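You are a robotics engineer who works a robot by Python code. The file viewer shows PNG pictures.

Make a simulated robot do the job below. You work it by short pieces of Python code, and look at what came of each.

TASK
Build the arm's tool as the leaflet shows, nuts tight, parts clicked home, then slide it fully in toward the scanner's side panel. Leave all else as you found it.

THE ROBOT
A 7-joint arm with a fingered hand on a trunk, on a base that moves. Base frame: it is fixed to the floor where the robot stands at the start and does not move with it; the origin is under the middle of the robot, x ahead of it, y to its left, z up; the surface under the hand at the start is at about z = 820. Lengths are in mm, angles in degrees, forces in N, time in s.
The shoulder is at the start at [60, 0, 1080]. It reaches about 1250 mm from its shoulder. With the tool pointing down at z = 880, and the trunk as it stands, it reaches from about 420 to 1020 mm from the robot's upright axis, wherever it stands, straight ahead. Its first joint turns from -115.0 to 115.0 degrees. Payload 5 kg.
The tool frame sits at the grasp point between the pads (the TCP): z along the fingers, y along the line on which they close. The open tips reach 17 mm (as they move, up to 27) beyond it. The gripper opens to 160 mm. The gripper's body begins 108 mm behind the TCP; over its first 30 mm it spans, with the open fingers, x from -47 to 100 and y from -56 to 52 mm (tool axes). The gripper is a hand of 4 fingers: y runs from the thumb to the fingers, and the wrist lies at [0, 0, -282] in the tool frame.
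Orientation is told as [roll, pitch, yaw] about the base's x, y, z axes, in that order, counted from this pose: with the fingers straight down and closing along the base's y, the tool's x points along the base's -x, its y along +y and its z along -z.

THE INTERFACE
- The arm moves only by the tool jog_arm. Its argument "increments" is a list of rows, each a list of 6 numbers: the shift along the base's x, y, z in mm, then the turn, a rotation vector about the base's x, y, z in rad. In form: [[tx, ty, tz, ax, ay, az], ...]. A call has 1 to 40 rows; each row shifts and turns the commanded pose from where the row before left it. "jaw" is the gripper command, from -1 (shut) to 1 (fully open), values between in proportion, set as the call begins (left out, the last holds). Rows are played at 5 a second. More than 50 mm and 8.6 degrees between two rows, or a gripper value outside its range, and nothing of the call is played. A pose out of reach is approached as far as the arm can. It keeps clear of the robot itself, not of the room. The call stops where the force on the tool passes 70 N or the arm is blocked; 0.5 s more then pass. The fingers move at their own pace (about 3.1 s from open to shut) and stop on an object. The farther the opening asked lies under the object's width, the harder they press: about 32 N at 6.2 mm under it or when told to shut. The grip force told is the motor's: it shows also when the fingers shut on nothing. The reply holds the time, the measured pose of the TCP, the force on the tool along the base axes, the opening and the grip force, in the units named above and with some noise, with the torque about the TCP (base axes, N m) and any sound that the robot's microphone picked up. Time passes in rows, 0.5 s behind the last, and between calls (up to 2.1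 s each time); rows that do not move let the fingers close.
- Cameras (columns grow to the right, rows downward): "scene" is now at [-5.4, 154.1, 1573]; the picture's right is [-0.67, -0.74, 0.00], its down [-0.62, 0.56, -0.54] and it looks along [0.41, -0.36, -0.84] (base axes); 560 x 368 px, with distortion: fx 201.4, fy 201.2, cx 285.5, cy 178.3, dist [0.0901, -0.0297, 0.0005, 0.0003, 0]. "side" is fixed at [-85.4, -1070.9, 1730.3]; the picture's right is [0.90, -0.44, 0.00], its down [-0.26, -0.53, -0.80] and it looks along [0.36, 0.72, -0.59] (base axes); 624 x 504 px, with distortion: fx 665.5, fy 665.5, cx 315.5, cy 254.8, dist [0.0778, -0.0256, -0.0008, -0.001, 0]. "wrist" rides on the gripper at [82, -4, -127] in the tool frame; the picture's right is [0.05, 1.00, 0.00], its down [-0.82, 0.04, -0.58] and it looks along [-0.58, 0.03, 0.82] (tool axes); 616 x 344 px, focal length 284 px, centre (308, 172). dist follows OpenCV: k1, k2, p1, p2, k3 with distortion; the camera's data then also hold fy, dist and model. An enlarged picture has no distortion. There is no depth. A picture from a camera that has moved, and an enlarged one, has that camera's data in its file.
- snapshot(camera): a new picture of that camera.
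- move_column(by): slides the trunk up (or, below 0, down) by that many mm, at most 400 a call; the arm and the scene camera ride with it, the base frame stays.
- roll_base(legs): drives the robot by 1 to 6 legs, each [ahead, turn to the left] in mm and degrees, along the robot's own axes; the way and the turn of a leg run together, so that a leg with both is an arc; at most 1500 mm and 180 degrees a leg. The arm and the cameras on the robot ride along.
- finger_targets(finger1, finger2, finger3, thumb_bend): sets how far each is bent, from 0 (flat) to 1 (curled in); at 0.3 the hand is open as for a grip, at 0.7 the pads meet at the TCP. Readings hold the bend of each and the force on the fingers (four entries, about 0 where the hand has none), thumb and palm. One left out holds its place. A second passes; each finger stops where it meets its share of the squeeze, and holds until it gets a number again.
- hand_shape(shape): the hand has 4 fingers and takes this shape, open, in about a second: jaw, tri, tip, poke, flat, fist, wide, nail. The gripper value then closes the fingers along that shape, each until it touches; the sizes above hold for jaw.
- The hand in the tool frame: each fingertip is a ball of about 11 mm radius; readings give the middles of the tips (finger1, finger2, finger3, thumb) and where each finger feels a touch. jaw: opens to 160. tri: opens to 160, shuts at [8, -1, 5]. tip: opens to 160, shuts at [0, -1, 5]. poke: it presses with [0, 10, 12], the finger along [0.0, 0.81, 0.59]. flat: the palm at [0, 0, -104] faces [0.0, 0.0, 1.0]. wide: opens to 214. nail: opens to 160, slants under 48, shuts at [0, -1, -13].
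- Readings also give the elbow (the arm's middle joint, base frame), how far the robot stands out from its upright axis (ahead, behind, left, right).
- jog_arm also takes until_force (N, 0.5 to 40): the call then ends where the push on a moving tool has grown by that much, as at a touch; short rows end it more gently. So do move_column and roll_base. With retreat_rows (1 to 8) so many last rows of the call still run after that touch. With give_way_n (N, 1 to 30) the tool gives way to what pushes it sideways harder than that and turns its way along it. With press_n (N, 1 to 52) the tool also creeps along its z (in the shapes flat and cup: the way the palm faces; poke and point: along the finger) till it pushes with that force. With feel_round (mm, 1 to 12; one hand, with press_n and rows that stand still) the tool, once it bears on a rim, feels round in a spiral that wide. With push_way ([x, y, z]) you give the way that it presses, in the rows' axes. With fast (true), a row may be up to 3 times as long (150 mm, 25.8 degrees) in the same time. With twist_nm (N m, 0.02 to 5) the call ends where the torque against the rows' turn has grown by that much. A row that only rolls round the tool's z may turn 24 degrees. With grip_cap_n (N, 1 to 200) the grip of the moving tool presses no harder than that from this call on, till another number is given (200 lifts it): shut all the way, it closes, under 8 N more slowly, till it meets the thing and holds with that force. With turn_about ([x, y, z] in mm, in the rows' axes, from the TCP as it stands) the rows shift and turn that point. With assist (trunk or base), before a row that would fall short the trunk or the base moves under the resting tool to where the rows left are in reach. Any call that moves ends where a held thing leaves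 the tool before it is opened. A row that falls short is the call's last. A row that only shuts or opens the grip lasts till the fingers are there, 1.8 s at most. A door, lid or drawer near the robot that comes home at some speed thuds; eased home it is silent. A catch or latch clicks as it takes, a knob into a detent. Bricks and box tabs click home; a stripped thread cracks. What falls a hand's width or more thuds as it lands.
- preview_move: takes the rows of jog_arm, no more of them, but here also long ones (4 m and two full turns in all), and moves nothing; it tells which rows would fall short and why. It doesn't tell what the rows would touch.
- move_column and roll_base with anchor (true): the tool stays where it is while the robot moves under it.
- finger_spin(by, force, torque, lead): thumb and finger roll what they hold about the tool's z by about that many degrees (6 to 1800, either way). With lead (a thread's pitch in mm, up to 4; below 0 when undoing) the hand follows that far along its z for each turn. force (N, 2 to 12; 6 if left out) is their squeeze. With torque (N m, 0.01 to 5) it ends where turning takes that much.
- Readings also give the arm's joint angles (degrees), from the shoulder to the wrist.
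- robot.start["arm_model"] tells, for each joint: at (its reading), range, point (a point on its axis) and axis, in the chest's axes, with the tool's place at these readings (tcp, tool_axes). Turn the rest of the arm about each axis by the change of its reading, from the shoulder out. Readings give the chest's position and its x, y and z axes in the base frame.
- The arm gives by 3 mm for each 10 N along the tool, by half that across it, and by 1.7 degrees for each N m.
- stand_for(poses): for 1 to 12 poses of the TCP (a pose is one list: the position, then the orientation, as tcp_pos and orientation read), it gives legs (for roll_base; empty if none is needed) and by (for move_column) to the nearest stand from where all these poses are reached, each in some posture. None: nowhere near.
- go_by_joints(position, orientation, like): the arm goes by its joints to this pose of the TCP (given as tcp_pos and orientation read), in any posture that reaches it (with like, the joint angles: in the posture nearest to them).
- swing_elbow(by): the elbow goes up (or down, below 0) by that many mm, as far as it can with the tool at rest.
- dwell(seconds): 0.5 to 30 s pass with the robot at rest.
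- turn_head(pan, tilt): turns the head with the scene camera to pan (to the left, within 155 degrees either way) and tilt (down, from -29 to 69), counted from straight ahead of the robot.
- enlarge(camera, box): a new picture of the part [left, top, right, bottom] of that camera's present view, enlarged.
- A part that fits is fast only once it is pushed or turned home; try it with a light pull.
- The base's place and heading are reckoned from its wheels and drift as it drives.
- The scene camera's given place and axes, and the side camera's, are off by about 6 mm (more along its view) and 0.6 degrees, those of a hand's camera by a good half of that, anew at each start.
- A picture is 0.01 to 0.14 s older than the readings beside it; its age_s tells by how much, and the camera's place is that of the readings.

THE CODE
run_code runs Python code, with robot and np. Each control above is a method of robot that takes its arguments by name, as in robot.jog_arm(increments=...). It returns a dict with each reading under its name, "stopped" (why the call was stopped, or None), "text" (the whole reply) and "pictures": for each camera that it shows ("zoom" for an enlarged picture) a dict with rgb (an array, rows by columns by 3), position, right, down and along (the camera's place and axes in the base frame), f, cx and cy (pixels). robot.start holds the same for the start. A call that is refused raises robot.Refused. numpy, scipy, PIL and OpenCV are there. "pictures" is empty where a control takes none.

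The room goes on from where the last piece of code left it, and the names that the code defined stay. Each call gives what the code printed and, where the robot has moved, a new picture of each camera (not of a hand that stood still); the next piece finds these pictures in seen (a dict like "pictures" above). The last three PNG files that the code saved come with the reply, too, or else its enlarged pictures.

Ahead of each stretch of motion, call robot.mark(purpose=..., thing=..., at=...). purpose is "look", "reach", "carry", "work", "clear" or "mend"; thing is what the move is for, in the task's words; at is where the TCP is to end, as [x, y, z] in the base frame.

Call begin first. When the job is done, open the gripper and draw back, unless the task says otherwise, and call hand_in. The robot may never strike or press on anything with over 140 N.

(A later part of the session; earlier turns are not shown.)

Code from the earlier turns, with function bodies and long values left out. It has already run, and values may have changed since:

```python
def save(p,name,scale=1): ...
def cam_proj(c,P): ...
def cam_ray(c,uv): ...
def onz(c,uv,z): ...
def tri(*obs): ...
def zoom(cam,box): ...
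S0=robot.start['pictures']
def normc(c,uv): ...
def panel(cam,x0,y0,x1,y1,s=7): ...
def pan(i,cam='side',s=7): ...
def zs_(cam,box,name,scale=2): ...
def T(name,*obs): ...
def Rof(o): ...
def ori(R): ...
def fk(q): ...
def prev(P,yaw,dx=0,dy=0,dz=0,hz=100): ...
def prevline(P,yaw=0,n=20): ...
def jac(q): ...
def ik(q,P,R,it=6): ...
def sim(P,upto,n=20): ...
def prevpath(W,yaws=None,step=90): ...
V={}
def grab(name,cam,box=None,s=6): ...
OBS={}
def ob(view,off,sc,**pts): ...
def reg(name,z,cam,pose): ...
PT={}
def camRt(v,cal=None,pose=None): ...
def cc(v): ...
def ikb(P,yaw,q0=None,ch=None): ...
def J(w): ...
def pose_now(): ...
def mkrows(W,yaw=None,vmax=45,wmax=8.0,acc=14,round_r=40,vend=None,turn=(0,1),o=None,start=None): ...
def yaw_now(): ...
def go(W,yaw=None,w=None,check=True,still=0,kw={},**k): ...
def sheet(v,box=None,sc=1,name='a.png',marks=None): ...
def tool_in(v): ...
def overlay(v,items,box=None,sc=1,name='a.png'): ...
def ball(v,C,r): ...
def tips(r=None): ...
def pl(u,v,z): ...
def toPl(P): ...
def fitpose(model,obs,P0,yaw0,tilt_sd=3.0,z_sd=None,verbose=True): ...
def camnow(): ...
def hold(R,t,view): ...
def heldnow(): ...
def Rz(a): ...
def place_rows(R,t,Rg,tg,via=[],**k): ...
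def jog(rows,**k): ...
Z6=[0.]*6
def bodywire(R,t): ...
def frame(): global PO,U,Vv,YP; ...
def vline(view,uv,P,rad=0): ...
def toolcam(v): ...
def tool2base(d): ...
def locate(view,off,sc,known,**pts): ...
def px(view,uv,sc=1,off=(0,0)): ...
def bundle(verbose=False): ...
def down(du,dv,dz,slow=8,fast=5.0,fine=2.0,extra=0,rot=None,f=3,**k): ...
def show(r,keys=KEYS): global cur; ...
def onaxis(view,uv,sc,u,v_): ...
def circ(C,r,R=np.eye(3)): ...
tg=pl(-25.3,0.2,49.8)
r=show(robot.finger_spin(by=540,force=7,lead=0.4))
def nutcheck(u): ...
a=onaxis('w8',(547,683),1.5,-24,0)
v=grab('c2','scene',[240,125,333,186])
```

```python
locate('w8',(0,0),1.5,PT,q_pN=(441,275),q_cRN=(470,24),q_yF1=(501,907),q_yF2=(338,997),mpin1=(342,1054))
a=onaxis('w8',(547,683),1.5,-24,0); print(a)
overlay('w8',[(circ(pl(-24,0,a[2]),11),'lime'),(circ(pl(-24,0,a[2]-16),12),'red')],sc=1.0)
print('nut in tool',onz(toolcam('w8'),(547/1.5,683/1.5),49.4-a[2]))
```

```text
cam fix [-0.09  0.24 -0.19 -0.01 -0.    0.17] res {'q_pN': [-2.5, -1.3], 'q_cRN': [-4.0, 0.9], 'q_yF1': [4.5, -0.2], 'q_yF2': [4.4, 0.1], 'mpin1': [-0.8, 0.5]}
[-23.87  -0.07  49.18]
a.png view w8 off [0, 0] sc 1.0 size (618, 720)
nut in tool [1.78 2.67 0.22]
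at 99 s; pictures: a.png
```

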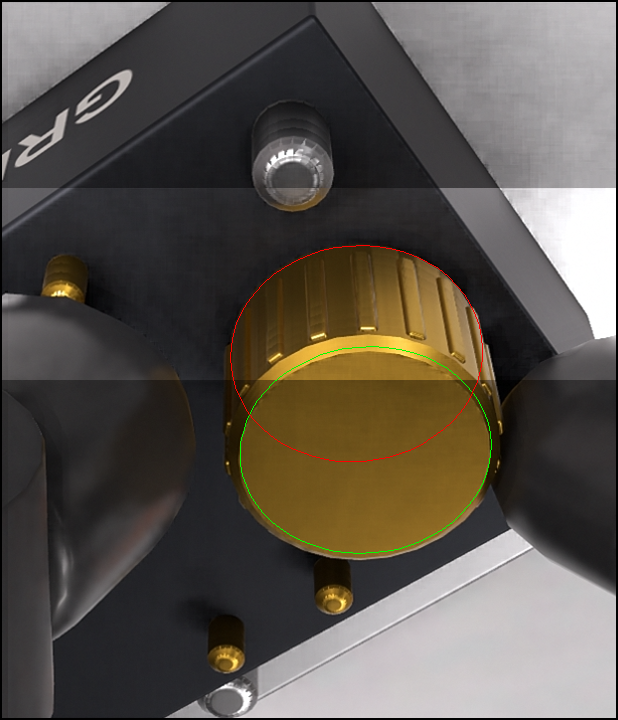

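```python
robot.mark(purpose='mend',thing='first brass nut (regrip by the top rim, above the pins)',at=list(pl(-25,0,85)))
r=go([np.array(cur['tcp_pos'])+[0,0,14],pl(-25,0,85)],yaw=40,w=34,turn=(.35,1),round_r=5)
r=show(robot.hand_shape(shape='nail'))
r=jog([Z6],jaw=J(36))
def sidepic(name,P,sc=2,fn='a.png',items=[],half=None):
    uv=cam_proj(S0['side'],P)[0]; v=grab(name,'side',[uv[0]-52,uv[1]-42,uv[0]+52,uv[1]+42]); v['pose']=None
    box=None
    if half:
        c=cam_proj(cc(name),P)[0]; box=[int(c[0]-half[0]),int(c[1]-half[1]),int(c[0]+half[0]),int(c[1]+half[1])]
    overlay(name,items,box=box,sc=sc,name=fn); return box
NW=[10]
def wristpic(box,sc=1,fn='b.png',items=None,s=6):
    NW[0]+=1; n='w%d'%NW[0]; v=grab(n,'wrist',box,s=s); v['pose']='p%d'%NW[0]
    overlay(n,items(n) if items else [],sc=sc,name=fn); return n
sidepic('s7',pl(-24,0,80))
wristpic([235,80,390,240],items=lambda n:[(ball(n,p,11),'red') for p in tips()[[1,3]]])
```

```text
clock: 102.1 | tcp_pos: [352.5, -249.3, 958.0] | orientation: [0.3, 0.0, 40.0] | force: [-0.2, 0.0, -1.1] | torque: [0.01, -0.03, 0.03] | gripper_width: 32.6 | grip_force: 0.0 | finger forces: [0.0, 0.0, 0.1, 0.0, 0.0, 0.0] | fingertips: [[29.9, 123.6, -13.4], [-0.3, 27.4, 5.3], [-30.0, 122.0, -13.3], [0.3, -29.1, 3.4]] | in plate [-23.79  -1.62  85.01]
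clock: 103.0 | tcp_pos: [352.5, -249.1, 958.0] | orientation: [0.0, 0.1, 39.9] | force: [-0.1, -0.7, 0.0] | torque: [-0.04, 0.01, 0.01] | gripper_width: 159.9 | grip_force: 0.0 | finger forces: [0.0, 0.0, 0.1, 0.1, 0.0, 0.0] | fingertips: [[29.9, 123.6, -13.4], [-0.6, 88.5, 6.7], [-30.0, 122.0, -13.3], [0.1, -89.3, 5.1]] | in plate [-23.99  -1.58  85.01]
clock: 106.5 | tcp_pos: [352.5, -249.1, 958.0] | orientation: [0.0, 0.1, 39.9] | force: [0.5, 0.4, -0.2] | torque: [0.01, 0.03, -0.02] | gripper_width: 36.4 | grip_force: 0.0 | finger forces: [0.1, 0.1, 0.0, 0.0, 0.0, 0.0] | fingertips: [[30.3, 121.6, -11.5], [0.2, 28.3, -12.1], [-30.0, 120.0, -10.2], [0.2, -31.0, -14.4]] | in plate [-23.99  -1.58  85.01]
  extra: {'mean force': [0.14, 0.09, 0.1]}
a.png view s7 off [0, 0] sc 2 size (1246, 1006)
b.png view w11 off [0, 0] sc 1 size (930, 960)
at 106 s; pictures: scene, wrist, side, a.png, b.png
```

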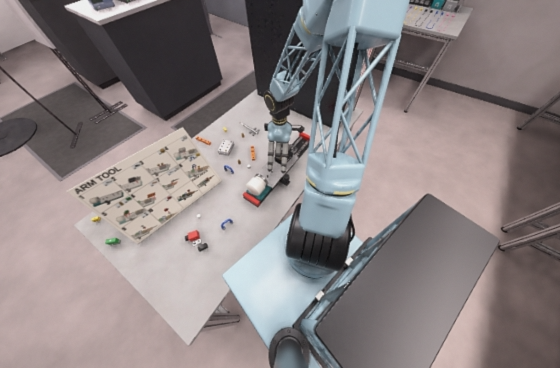

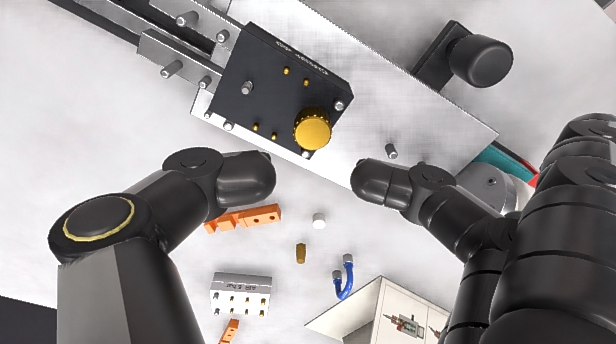

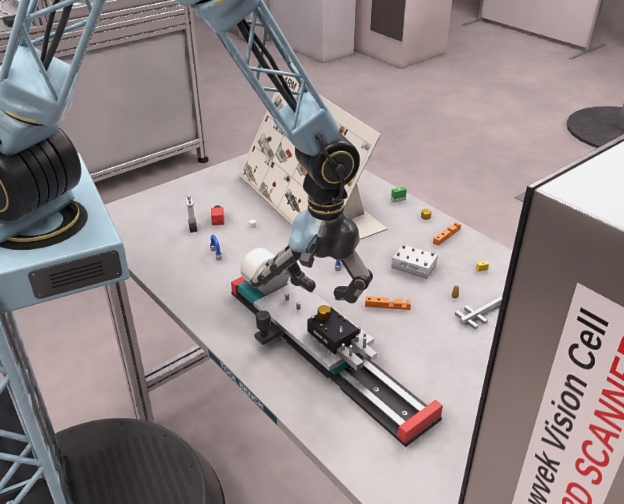

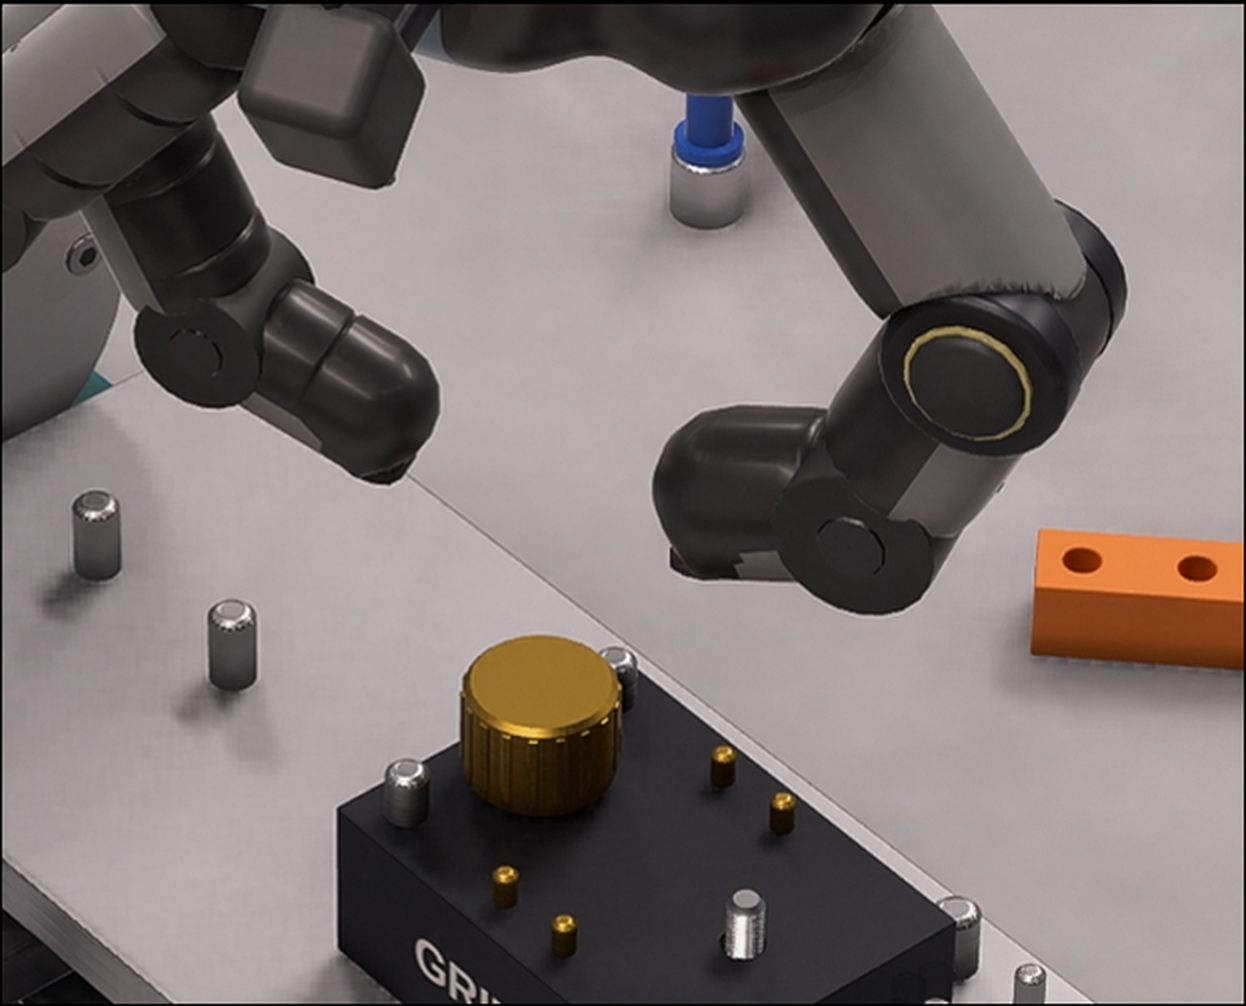

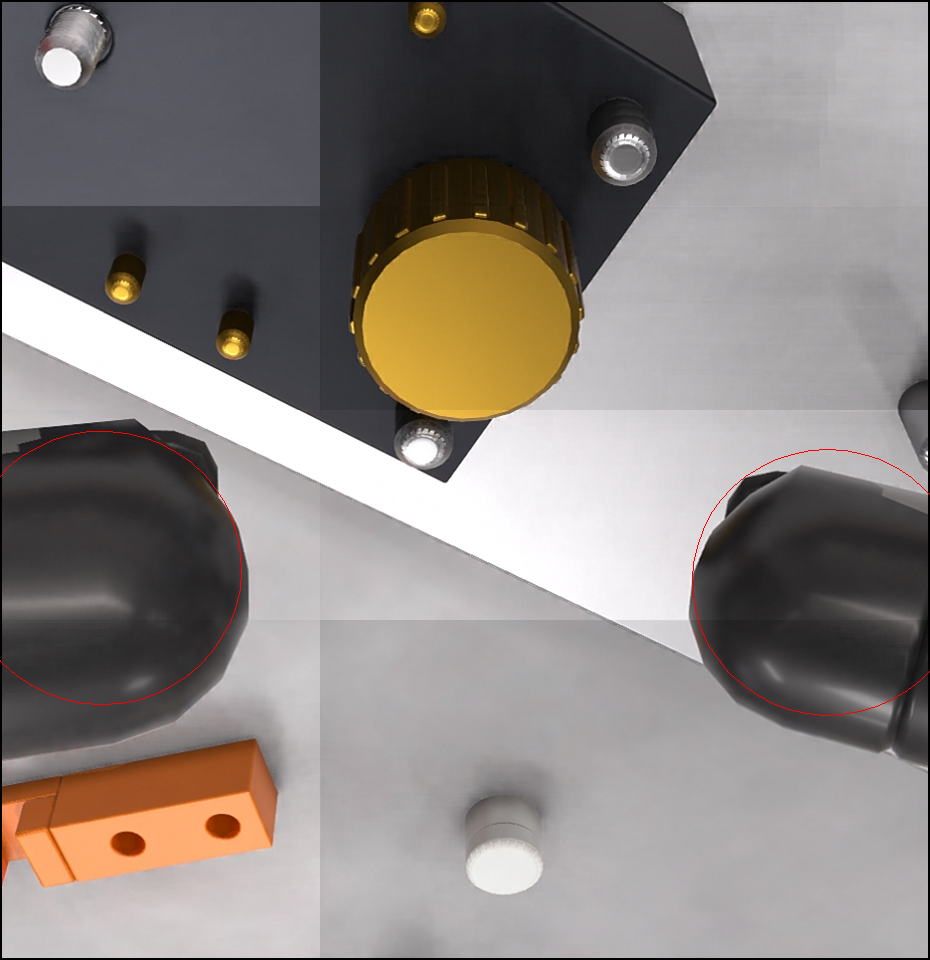

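```python
locate('w11',(0,0),1,PT,stud2=(61,68),q_pN=(627,160),q_pF=(421,451),q_yF1=(233,349),q_yF2=(120,291),q_yN1=(427,19),q_cRN=(716,103))
p,e=tri(px('w11',(467,326)),px('s7',(541,682),2)); print('nut top',toPl(p),e)
def intool(view,P):
    R,t=camRt(V[view]); c=toolcam(view); Rc=np.c_[c['right'],c['down'],c['along']]; return c['position']+Rc@R.T@(np.array(P)-t)
print('nut in tool',intool('w11',p))
for n,a,b in [('thumb nail',(205,441),(672,567)),('thumb nail2',(216,460),(671,552)),('finger nail',(745,477),(390,484)),('finger nail2',(729,497),(405,475))]:
    p,e=tri(px('w11',a),px('s7',b,2)); print(n,intool('w11',p),e)
p,e=tri(px('w11',(503,866)),(cc('s0'),OBS[('s0','cap1')])); print(p,PT['cap1'])
print('knob top',toPl(tri((cc('s0'),(500+82/1.5,600+405/1.5)),(cc('c1'),(1331,447)))[0]))
```

```text
cam fix [-0.26 -0.32 -1.27 -0.05  0.    0.16] res {'stud2': [-0.0, -1.1], 'q_pN': [-2.7, -2.1], 'q_pF': [4.0, -0.6], 'q_yF1': [1.8, 1.2], 'q_yF2': [1.9, 3.0], 'q_yN1': [-3.4, 2.2], 'q_cRN': [-0.8, -3.2]}
nut top [-23.76  -0.42  50.34] [0.1, 0.1]
nut in tool [-0.46  0.12 33.81]
thumb nail [  6.24 -23.24  -2.22] [0.2, 0.2]
thumb nail2 [  5.09 -22.34  -3.75] [0.5, 0.5]
finger nail [ 5.78 22.96 -2.94] [0.1, 0.1]
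finger nail2 [ 4.24 21.43 -4.02] [0.4, 0.4]
[ 471.51 -123.22  833.65] [ 471.5  -123.48  834.11]
knob top [-99.12 -86.24  30.32]
at 106 s; pictures: none, as the robot has not moved
```

```python
d=tool2base([-0.46,0.4,0])
r=down(d@U,d@Vv,44.3,slow=6,fast=8,f=4)
r=jog([Z6],jaw=J(18.5),grip_cap_n=12)
sidepic('s7',pl(-24,0,50),sc=3,half=(200,130),items=[(circ(pl(-24,0,46.7),11),'red')])
```

```text
clock: 109.0 | tcp_pos: [352.8, -248.6, 913.1] | orientation: [0.0, 0.1, 39.9] | force: [0.0, -0.3, -0.7] | torque: [-0.03, 0.02, 0.0] | gripper_width: 36.1 | grip_force: 0.0 | finger forces: [0.1, 0.0, 0.0, 0.1, 0.0, 0.0] | fingertips: [[30.3, 121.6, -11.5], [0.2, 28.3, -12.1], [-30.0, 120.0, -10.2], [0.2, -31.0, -14.4]] | in plate [-24.41  -1.17  40.11]
clock: 110.5 | tcp_pos: [352.6, -247.9, 914.1] | orientation: [0.1, 0.2, 40.1] | force: [-2.1, 3.0, 1.8] | torque: [-0.01, -0.04, 0.0] | gripper_width: 20.4 | grip_force: 5.3 | finger forces: [0.0, 3.7, 0.0, 0.0, 0.7, 0.1] | fingertips: [[29.9, 113.8, -5.8], [0.0, 18.3, -12.9], [-29.6, 111.3, -2.6], [0.5, -23.0, -16.0]] | in plate [-25.13  -1.21  41.11]
  extra: {'mean force': [-0.92, 0.88, 0.2], 'touch': [None, [-0.3, 10.5, -8.2], None, [0.6, -13.6, -7.9]]}
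a.png view s7 off [70, 133] sc 3 size (1200, 780)
at 111 s; pictures: scene, wrist, side, a.png
```

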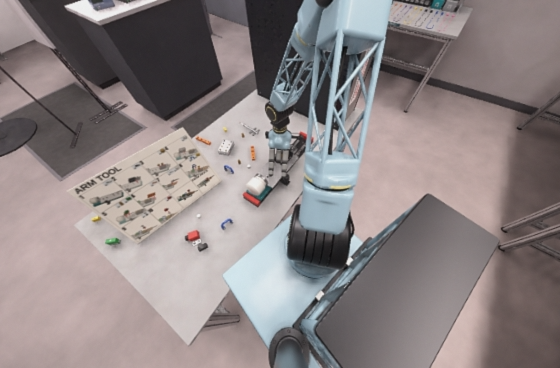

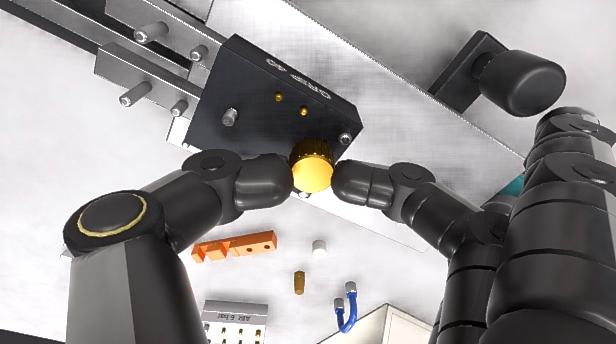

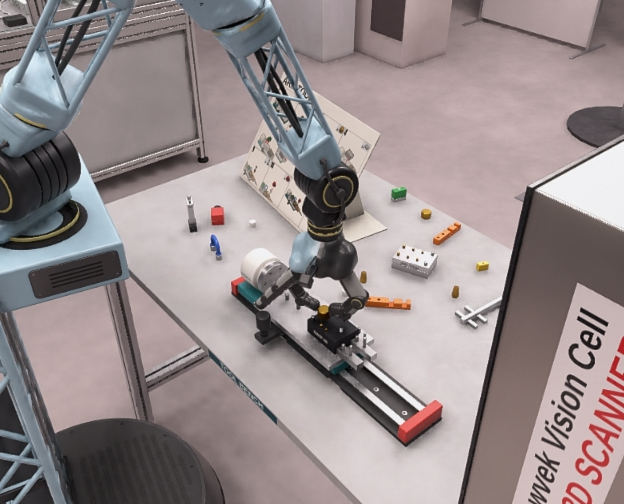

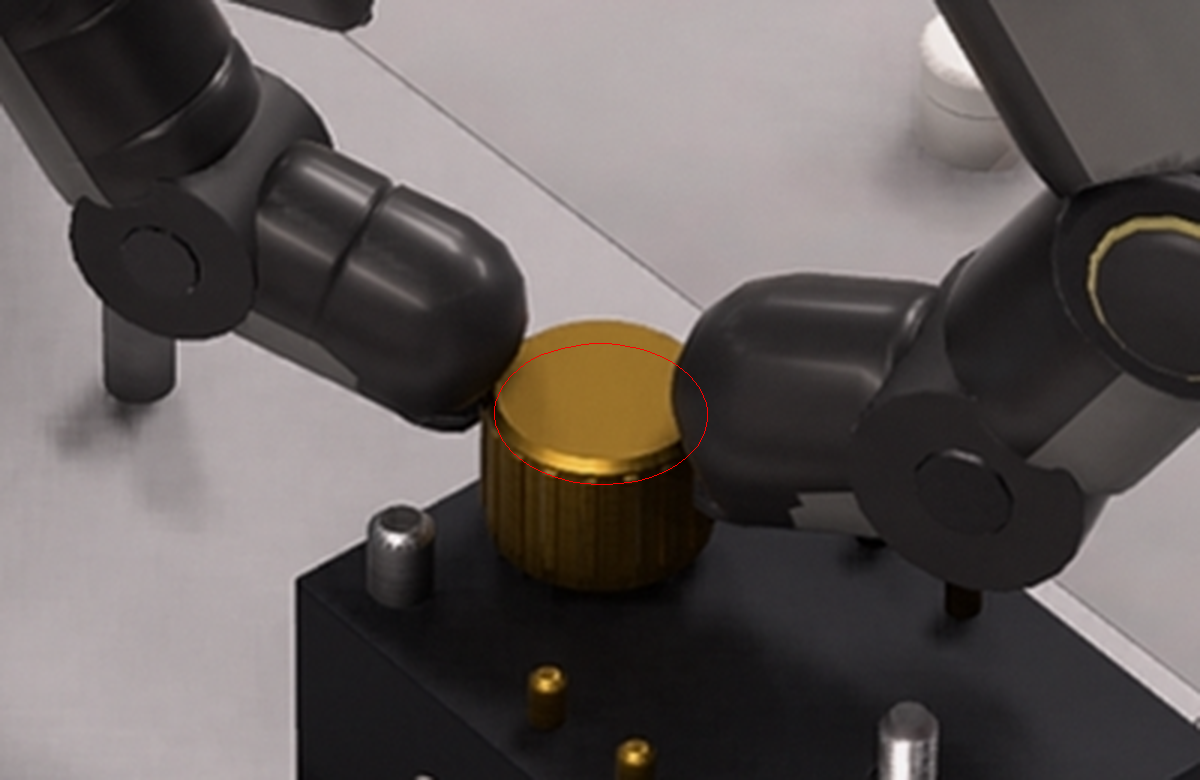

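```python
r=show(robot.finger_targets(finger1=0.0,finger3=0.0)); print(r['bend'],r['shape'],r['joint angles'])
```

```text
clock: 111.5 | tcp_pos: [352.6, -247.9, 914.5] | orientation: [0.1, 0.2, 40.1] | force: [-2.4, 3.0, 3.0] | torque: [0.01, 0.01, -0.01] | gripper_width: 133.5 | grip_force: 3.0 | finger forces: [0.0, 4.7, 0.0, 0.0, 1.3, 0.0] | fingertips: [[30.1, 122.9, -13.5], [0.0, 18.3, -12.9], [-29.2, 115.8, -7.4], [-0.3, -22.1, -14.4]] | in plate [-25.13  -1.21  41.51]
  extra: {'mean force': [-2.21, 2.55, 2.39], 'touch': [None, [-0.5, 11.5, -7.2], None, [0.6, -13.3, -7.3]]}
[0.02, 0.72, 0.08, 0.55] fingers [52.6, 32.4, 26.0, 129.1, -33.7, 25.2, -129.1]
at 112 s; pictures: scene, wrist, side
```

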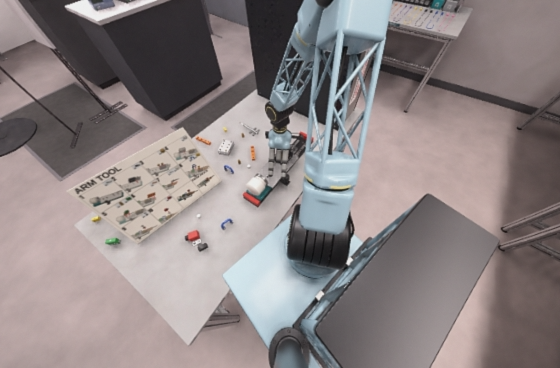

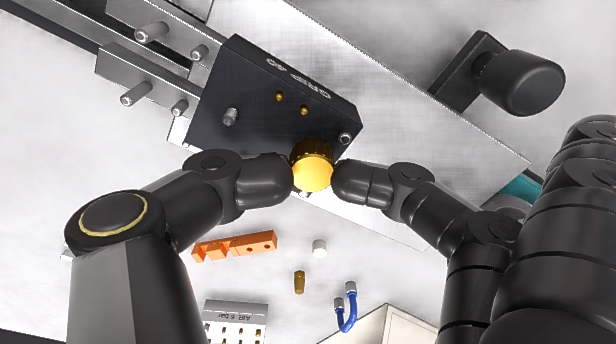

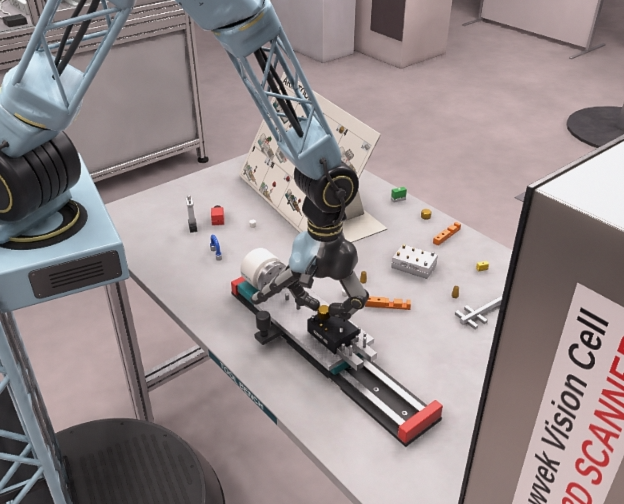

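```python
robot.mark(purpose='work',thing='first brass nut (screw tight)',at=list(pl(-24,0,39.5)))
d=tool2base([0,1.2,0.8])
def turnrows(deg,step=22):
    n=int(np.ceil(abs(deg)/step))+1
    w=np.ones(n); w[0]=w[-1]=.5; w=w/w.sum()*np.radians(deg)
    return [[0,0,0,0,0,a] for a in w]
try:
    r=jog([[*d,0,0,0]]+turnrows(-286),turn_about=[float(a) for a in tool2base([0,-1.3,0])],twist_nm=0.15,press_n=5)
except robot.Refused as e: print('refused',e)
print(cur['joint angles'])
sidepic('s7',pl(-24,0,50),sc=3,half=(200,130),items=[(circ(pl(-24,0,46.7),11),'red')])
```

```text
clock: 116.8 | tcp_pos: [352.3, -249.0, 913.0] | orientation: [-0.2, 0.1, 114.4] | force: [-2.4, -1.2, 6.1] | torque: [0.0, 0.0, -0.01] | gripper_width: 136.0 | grip_force: 4.2 | finger forces: [0.0, 6.2, 0.0, 0.1, 2.9, 0.1] | fingertips: [[29.7, 125.0, -15.2], [0.0, 18.3, -12.9], [-30.7, 126.1, -16.5], [0.0, -23.7, -15.2]] | in plate [-24.13  -1.75  40.01]
  extra: {'touch': [None, [-0.1, 10.3, -8.0], None, [0.9, -14.1, -7.3]]}
[-4.6, 37.2, -41.3, 129.3, 51.0, 31.1, 78.7]
a.png view s7 off [70, 133] sc 3 size (1200, 780)
at 117 s; pictures: scene, wrist, side, a.png
```

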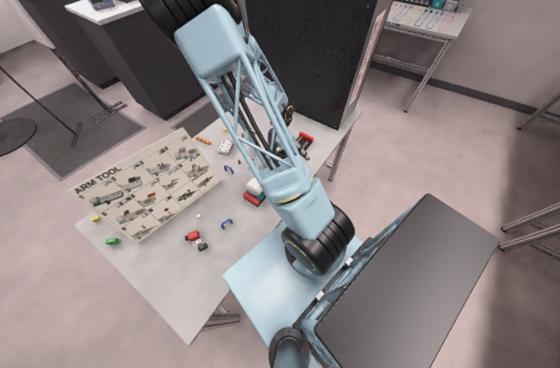

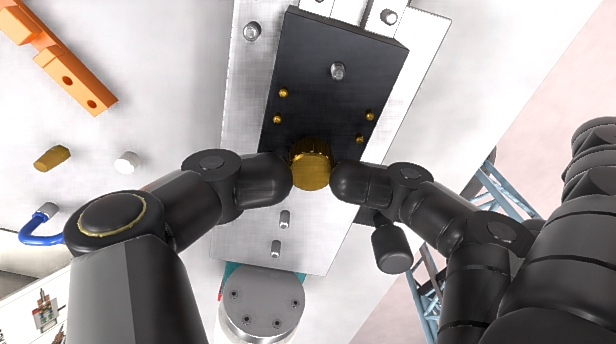

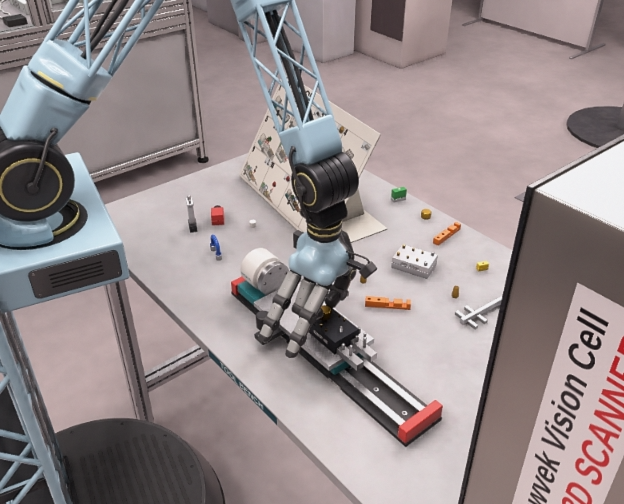

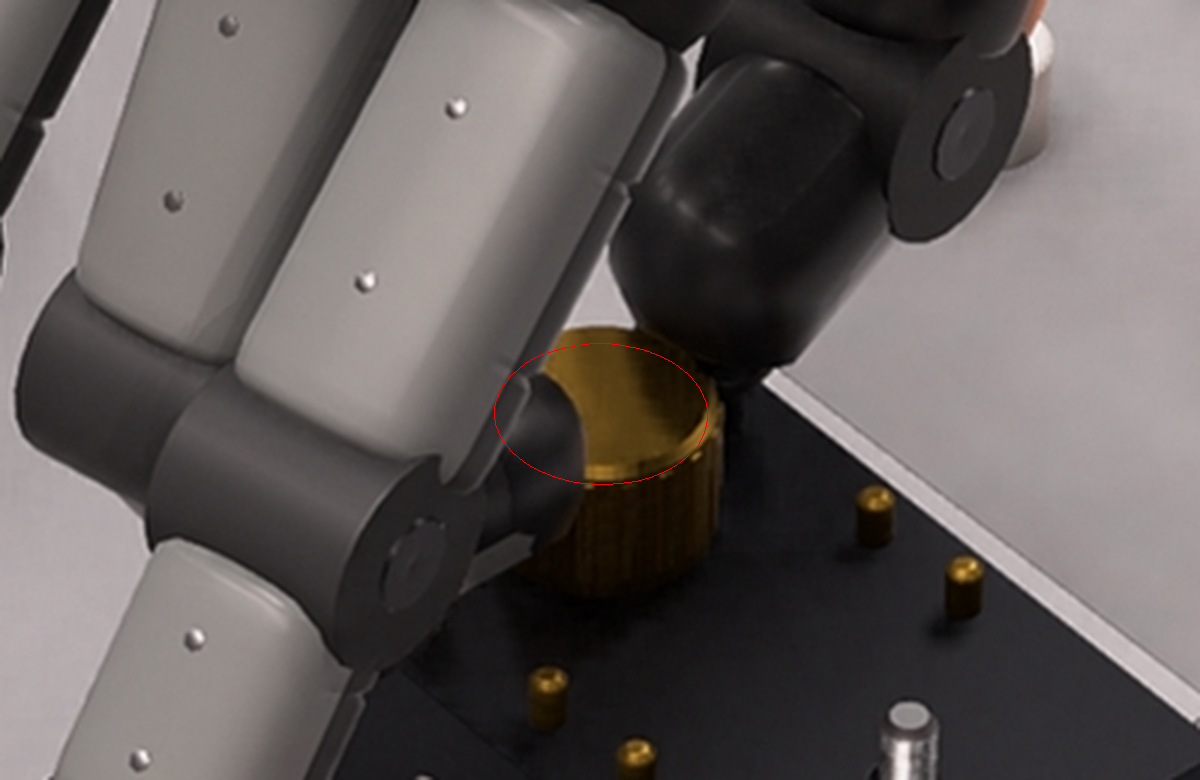

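```python
def about(): return [float(a) for a in tool2base([0,-1.3,0])]
def ok(rows,**k):
    t=robot.preview_move(increments=rows)['text'].split('\n')[0]
    if 'every row' not in t: print(t[:200]); return False
    return True
def windback(deg,lift=7):
    rows=[[0,0,lift*.6,0,0,0],[0,0,lift*.4,0,0,0]]+turnrows(deg)+[[0,0,-lift*.4,0,0,0],[0,0,-lift*.35,0,0,0]]
    assert ok(rows); return jog(rows,turn_about=about())
def stroke(deg,press=6,tw=0.15):
    rows=[Z6]*2+turnrows(-deg); assert ok(rows)
    return jog(rows,turn_about=about(),twist_nm=tw,press_n=press)
r=windback(300); print(cur['joint angles'])
r=stroke(375); print(cur['joint angles'])
sidepic('s7',pl(-24,0,50),sc=3,half=(200,130),items=[(circ(pl(-24,0,46.7),11),'red')])
```

```text
clock: 118.2 | tcp_pos: [353.5, -249.7, 918.6] | orientation: [0.0, 0.1, 130.2] | force: [0.6, -0.4, -0.3] | torque: [0.01, 0.02, -0.02] | gripper_width: 136.1 | grip_force: 0.1 | finger forces: [0.1, 0.1, 0.0, 0.0, 0.0, 0.1] | fingertips: [[30.3, 125.8, -15.9], [-0.6, 15.1, -14.6], [-30.7, 126.1, -16.5], [0.3, -21.9, -15.5]] | in plate [-23.18  -0.74  45.61]
STOPPED: stopped in row 5: the held thing left the tool; the commanded pose is now the measured one
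[-2.2, 35.3, -38.3, 129.2, 46.3, 29.8, 67.0]
would fall short: row 9, 10, 11, 12, 13, 14, 15, 16, 17, 18 (row 9: joint 7 at its end (1 is at the shoulder); short by 0.0 mm and 4.0 degrees; another posture of the arm reaches the last pose; with a
Traceback (most recent call last):
  File "code58", line 13, in <module>
    r=stroke(375); print(cur['joint angles'])
  File "code58", line 10, in stroke
    rows=[Z6]*2+turnrows(-deg); assert ok(rows)
                                       ~~^^^^^^
AssertionError
at 118 s; pictures: scene, wrist, side
```

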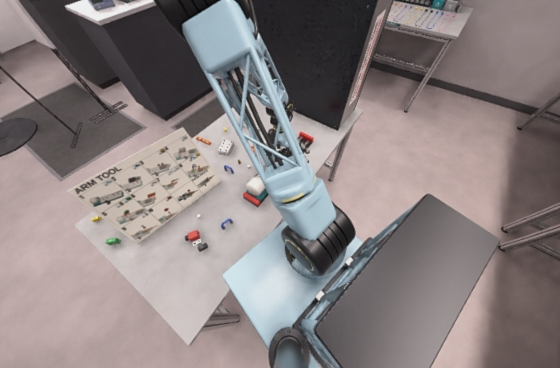

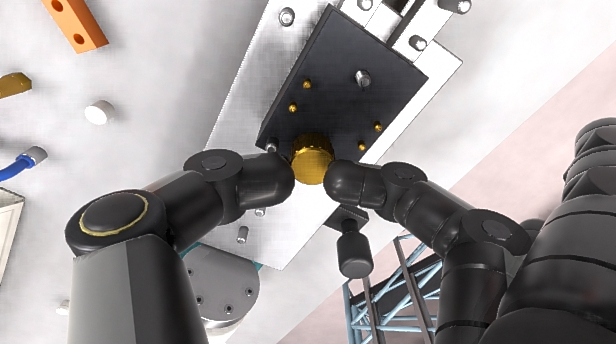

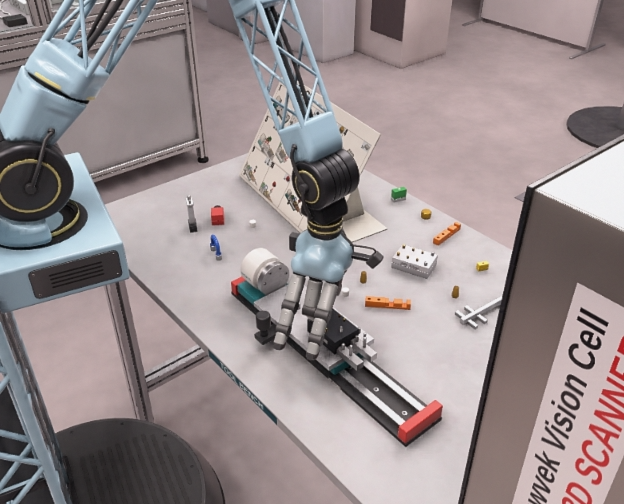

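```python
def windback(yaw,u,z,w=33,v_=0):
    y0=yaw_now(); rows=turnrows(yaw-y0); n=len(rows)
    Rg=Rof([0,0,yaw]); C=np.array(cur['tcp_pos'])+tool2base([0,-1.3,0]); d=pl(u,v_,z)-C
    for i in range(n):
        rows[i][0]=d[0]/n; rows[i][1]=d[1]/n; rows[i][2]=d[2]/n
    rows=[Z6]*2+rows
    try: return jog(rows,turn_about=about(),jaw=J(w))
    except robot.Refused as e:
        print('refused',e)
def regrip(w=17,cap=12):
    jog([Z6],jaw=J(w),grip_cap_n=cap); return show(robot.finger_targets(finger1=0.0,finger3=0.0))
KEYS=('tcp_pos','orientation','force','torque','grip_force','finger forces')
show.__defaults__=(KEYS,)
print(yaw_now())
r=windback(52,-24,39.6); print(cur['joint angles'],cur['fingertips'])
```

```text
-229.8
tcp_pos: [352.5, -247.0, 913.1] | orientation: [-0.4, 0.0, 52.5] | force: [0.0, -0.7, 0.1] | torque: [-0.02, -0.01, -0.04] | grip_force: 0.1 | finger forces: [0.1, 0.0, 0.0, 0.0, 0.0, 0.0] | in plate [-26.03  -1.1   40.11]
[56.3, 33.4, 30.4, 129.5, -39.9, 26.0, -136.1] [[29.7, 125.2, -15.2], [-0.7, 26.8, -12.0], [-30.3, 125.1, -15.3], [0.3, -29.1, -14.2]]
at 122 s; pictures: scene, wrist, side
```

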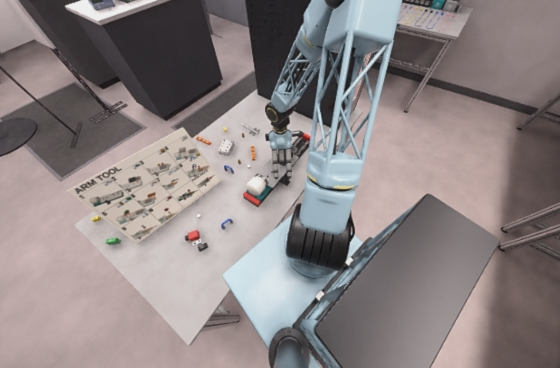

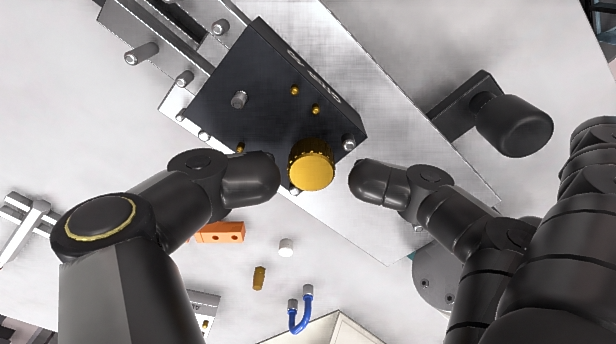

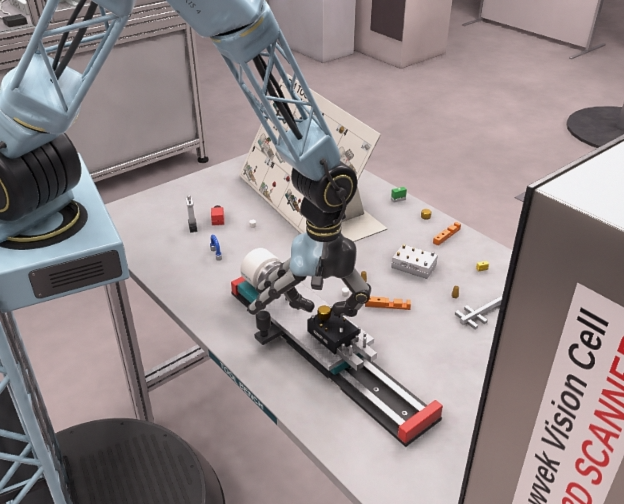

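```python
regrip(16.5)
def stroke(deg,press=6,tw=0.15):
    rows=turnrows(-deg); assert ok(rows)
    return jog(rows,turn_about=about(),twist_nm=tw,press_n=press)
r=stroke(390); print(cur['joint angles'],cur['fingertips'])
sidepic('s7',pl(-24,0,50),sc=3,half=(200,130),items=[(circ(pl(-24,0,46.7),11),'red')])
```

```text
tcp_pos: [352.3, -247.5, 913.3] | orientation: [-0.5, 0.0, 52.0] | force: [0.0, -0.2, 0.9] | torque: [0.02, -0.02, -0.01] | grip_force: 4.6 | finger forces: [0.1, 3.1, 0.0, 0.1, 3.0, 0.0] | in plate [-25.59  -1.41  40.31]
  extra: {'mean force': [0.03, 0.05, 0.37], 'touch': [None, [0.3, 11.0, -7.1], None, [-0.8, -13.0, -7.1]]}
tcp_pos: [352.4, -247.5, 913.4] | orientation: [-0.5, 0.0, 52.0] | force: [0.3, -0.5, 1.8] | torque: [0.03, 0.01, 0.01] | grip_force: 3.9 | finger forces: [0.0, 3.4, 0.1, 0.0, 3.6, 0.1] | in plate [-25.57  -1.31  40.41]
  extra: {'mean force': [0.12, -0.45, 1.28], 'touch': [None, [0.6, 10.8, -7.0], None, [-1.0, -12.5, -6.9]]}
tcp_pos: [353.2, -247.8, 913.5] | orientation: [-0.2, 0.0, 22.0] | force: [2.9, -1.4, 4.5] | torque: [-0.02, 0.01, 0.04] | grip_force: 5.5 | finger forces: [0.1, 4.3, 0.1, 0.0, 6.7, 0.0] | in plate [-25.1   -0.6   40.51]
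  extra: {'touch': [None, [0.2, 11.0, -6.7], None, [0.0, -13.3, -5.2]]}
[-17.0, 46.6, -57.2, 129.3, 65.3, 42.0, 160.2] [[29.8, 126.2, -16.6], [-0.3, 18.2, -12.9], [-29.8, 126.3, -16.1], [-0.4, -22.4, -15.0]]
a.png view s7 off [70, 133] sc 3 size (1200, 780)
at 133 s; pictures: scene, wrist, side, a.png
```

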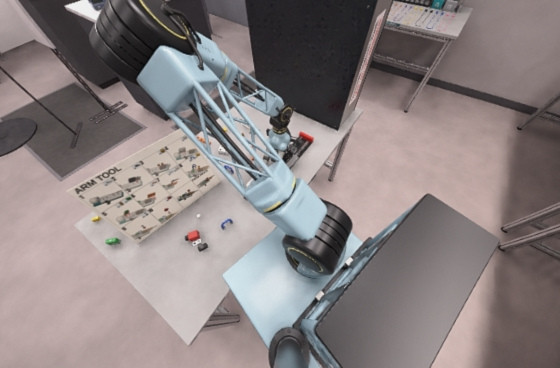

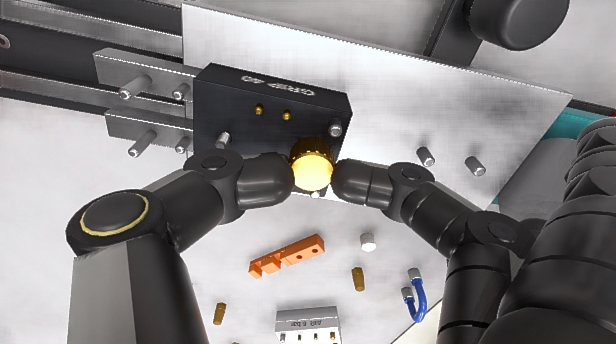

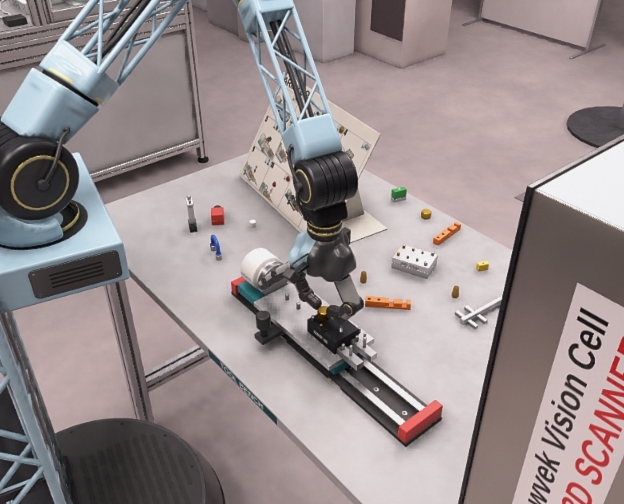

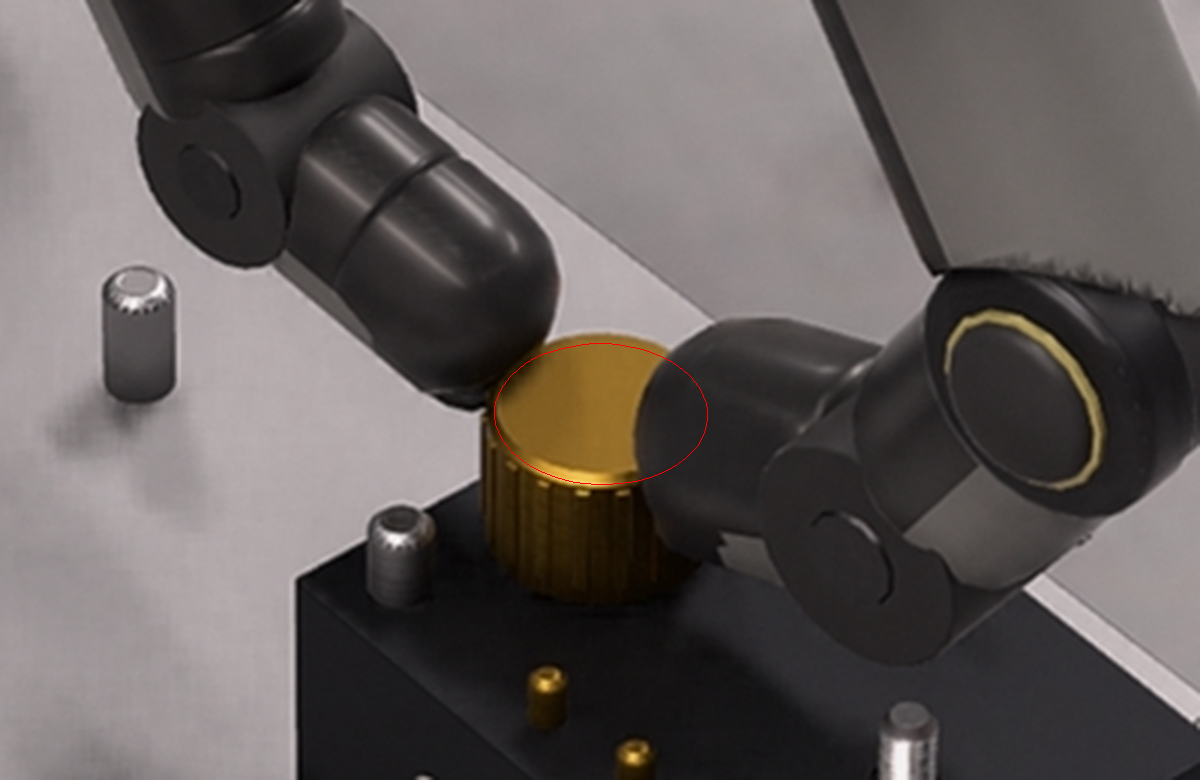

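```python
def yaw_now():
    y=cur['orientation'][2]; q=cur['joint angles']; p=np.array(cur['tcp_pos'])-cur['chest position']
    est=-q[0]+q[2]*0-90-q[6]
    # exact: follow the joints back to a neutral posture
    qs=np.array(q,float); az=np.degrees(np.arctan2(p[1],p[0]-60))
    est=az-90-q[6]+0.9*q[2]*0-q[4]*1.0
    return y+360*np.round((est-y)/360)
print(yaw_now())
assert yaw_now()<-300
r=windback(52,-24,39.3)
regrip(16)
r=stroke(375); print(cur['joint angles'],cur['fingertips'])
sidepic('s7',pl(-24,0,50),sc=3,half=(200,130),items=[(circ(pl(-24,0,46.7),11),'red')])
```

```text
-338.0
tcp_pos: [351.1, -249.6, 910.2] | orientation: [-0.1, -0.1, 52.3] | force: [0.7, -0.1, 0.2] | torque: [-0.04, -0.04, -0.01] | grip_force: 0.0 | finger forces: [0.0, 0.0, 0.0, 0.0, 0.0, 0.0] | in plate [-23.82  -3.06  37.21]
tcp_pos: [350.8, -249.5, 910.6] | orientation: [0.2, -0.1, 52.0] | force: [-0.9, 0.4, 3.4] | torque: [0.1, 0.25, 0.02] | grip_force: 12.0 | finger forces: [2.7, 6.2, 0.0, 0.1, 5.9, 0.1] | in plate [-23.98  -3.33  37.61]
  extra: {'mean force': [-0.55, 0.13, 0.23], 'touch': [[27.9, 111.1, 4.1], [-0.3, 10.4, -10.7], None, [-1.4, -14.8, -10.3]]}
tcp_pos: [350.9, -249.3, 910.6] | orientation: [-0.1, -0.1, 52.0] | force: [-1.8, -0.8, 2.1] | torque: [0.02, -0.03, 0.02] | grip_force: 9.2 | finger forces: [0.0, 9.6, 0.1, 0.0, 8.8, 0.0] | in plate [-24.15  -3.18  37.61]
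  extra: {'mean force': [-1.79, -1.14, 3.1], 'touch': [None, [-1.0, 10.8, -10.0], None, [-1.2, -13.9, -10.6]]}
tcp_pos: [352.3, -247.8, 907.8] | orientation: [-0.2, 0.0, 37.1] | force: [-0.9, 0.4, 7.1] | torque: [-0.02, 0.0, 0.0] | grip_force: 11.2 | finger forces: [0.1, 11.8, 0.0, 0.0, 10.9, 0.0] | in plate [-25.3   -1.48  34.81]
  extra: {'touch': [None, [-0.6, 10.2, -9.1], None, [-0.8, -13.1, -9.8]]}
[-13.9, 44.5, -53.2, 129.4, 63.4, 38.9, 146.0] [[29.9, 126.2, -16.3], [0.2, 17.8, -13.1], [-29.7, 122.3, -12.4], [0.0, -22.7, -15.2]]
a.png view s7 off [70, 133] sc 3 size (1200, 780)
at 147 s; pictures: scene, wrist, side, a.png
```

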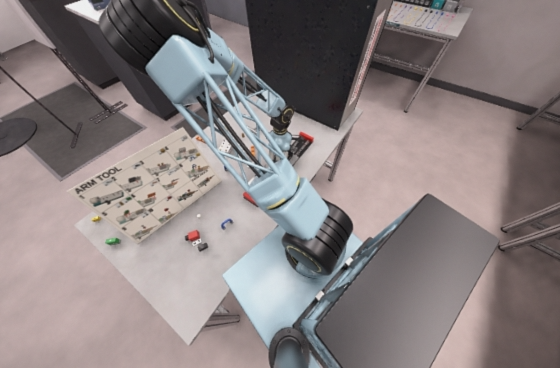

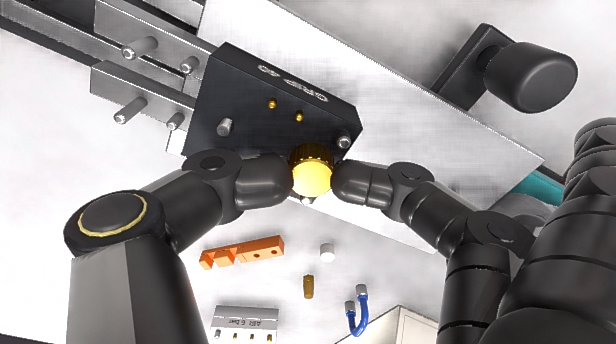

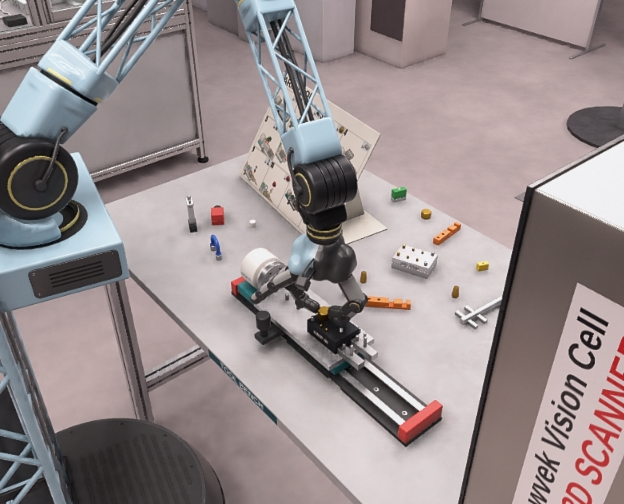

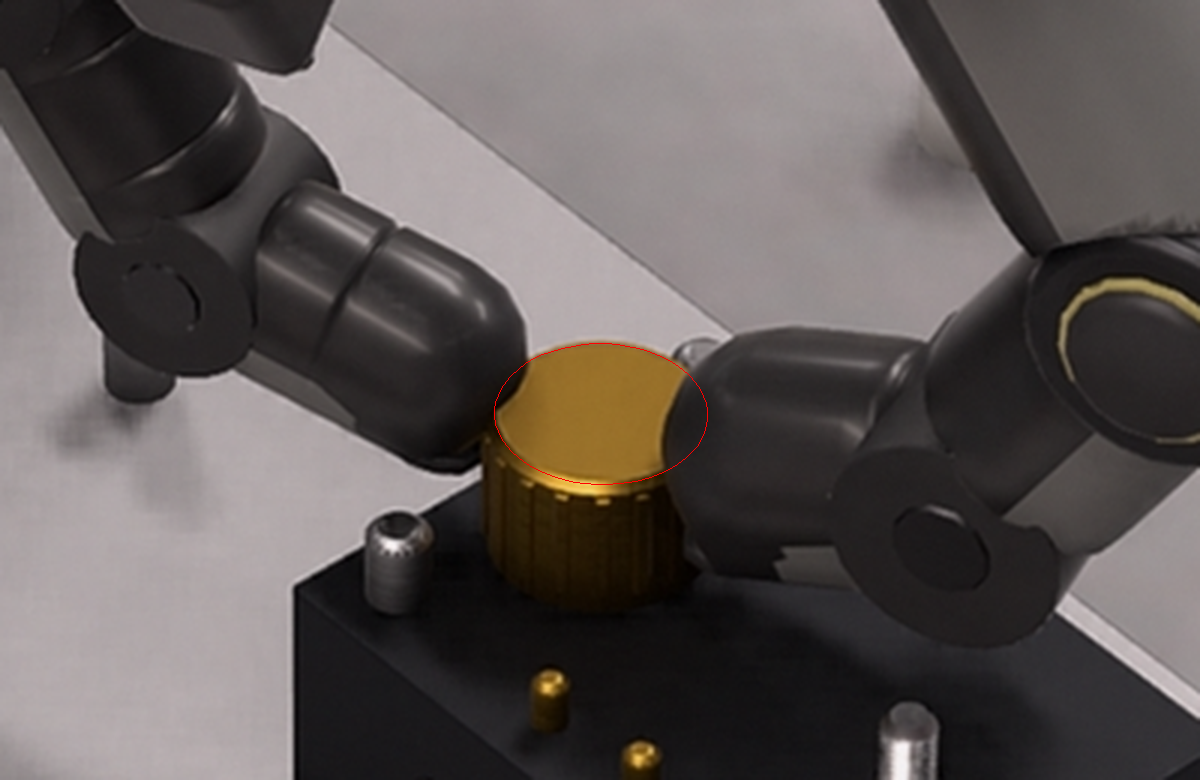

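```python
def cmdpos():
    F=np.array(cur['force']); F=np.where(np.abs(F)>1.2,F,0)
    return np.array(cur['tcp_pos'])-F*np.array([.15,.15,.3])
def windback(yaw,u,z,w=33,v_=-0.8):
    y0=yaw_now(); rows=turnrows(yaw-y0); n=len(rows)
    C=cmdpos()+tool2base([0,-1.3,0]); d=pl(u,v_,z)-C
    for i in range(n):
        rows[i][0]=d[0]/n; rows[i][1]=d[1]/n; rows[i][2]=min(d[2],0)/n
    up=max(d[2],0)
    rows=[[0,0,up/2,0,0,0]]*2+rows
    return jog(rows,turn_about=about(),jaw=J(w))
r=windback(20,-24,39.3)
regrip(14)
r=stroke(350,press=6,tw=0.08); print(cur['joint angles'],cur['fingertips'])
sidepic('s7',pl(-24,0,50),sc=3,half=(200,130),items=[(circ(pl(-24,0,46.7),11),'red')])
```

```text
tcp_pos: [352.9, -247.2, 912.8] | orientation: [-0.1, 0.2, 20.2] | force: [-0.4, -0.7, 0.6] | torque: [0.03, 0.02, -0.01] | grip_force: 0.1 | finger forces: [0.0, 0.0, 0.1, 0.1, 0.1, 0.0] | in plate [-25.75  -0.76  39.81]
tcp_pos: [353.1, -247.3, 913.2] | orientation: [0.0, 0.2, 19.6] | force: [-1.0, -0.5, 1.5] | torque: [0.04, 0.0, -0.01] | grip_force: 5.1 | finger forces: [0.1, 2.5, 0.0, 0.0, 3.1, 0.0] | in plate [-25.61  -0.59  40.21]
  extra: {'mean force': [0.06, -0.31, 0.41], 'touch': [None, [0.2, 9.6, -6.7], None, [-1.5, -13.9, -6.9]]}
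tcp_pos: [353.1, -247.3, 913.3] | orientation: [0.0, 0.2, 19.6] | force: [0.1, -1.1, 2.1] | torque: [-0.02, 0.0, -0.03] | grip_force: 3.0 | finger forces: [0.1, 2.6, 0.0, 0.1, 3.4, 0.1] | in plate [-25.61  -0.59  40.31]
  extra: {'mean force': [0.35, -0.95, 1.65], 'touch': [None, [0.0, 10.1, -5.7], None, [-0.6, -14.2, -6.1]]}
tcp_pos: [352.9, -246.6, 911.8] | orientation: [-0.3, -0.2, 29.8] | force: [2.7, -1.4, 5.8] | torque: [-0.03, 0.03, 0.08] | grip_force: 6.2 | finger forces: [0.0, 4.5, 0.0, 0.0, 7.7, 0.1] | in plate [-26.33  -0.62  38.81]
  extra: {'touch': [None, [-0.6, 10.3, -6.3], None, [0.9, -14.5, -6.8]]}
[-15.0, 44.7, -54.3, 129.4, 63.6, 39.6, 153.4] [[30.0, 125.9, -16.0], [0.2, 18.1, -13.0], [-29.6, 124.9, -16.1], [0.6, -22.5, -15.2]]
a.png view s7 off [70, 133] sc 3 size (1200, 780)
at 161 s; pictures: scene, wrist, side, a.png
```

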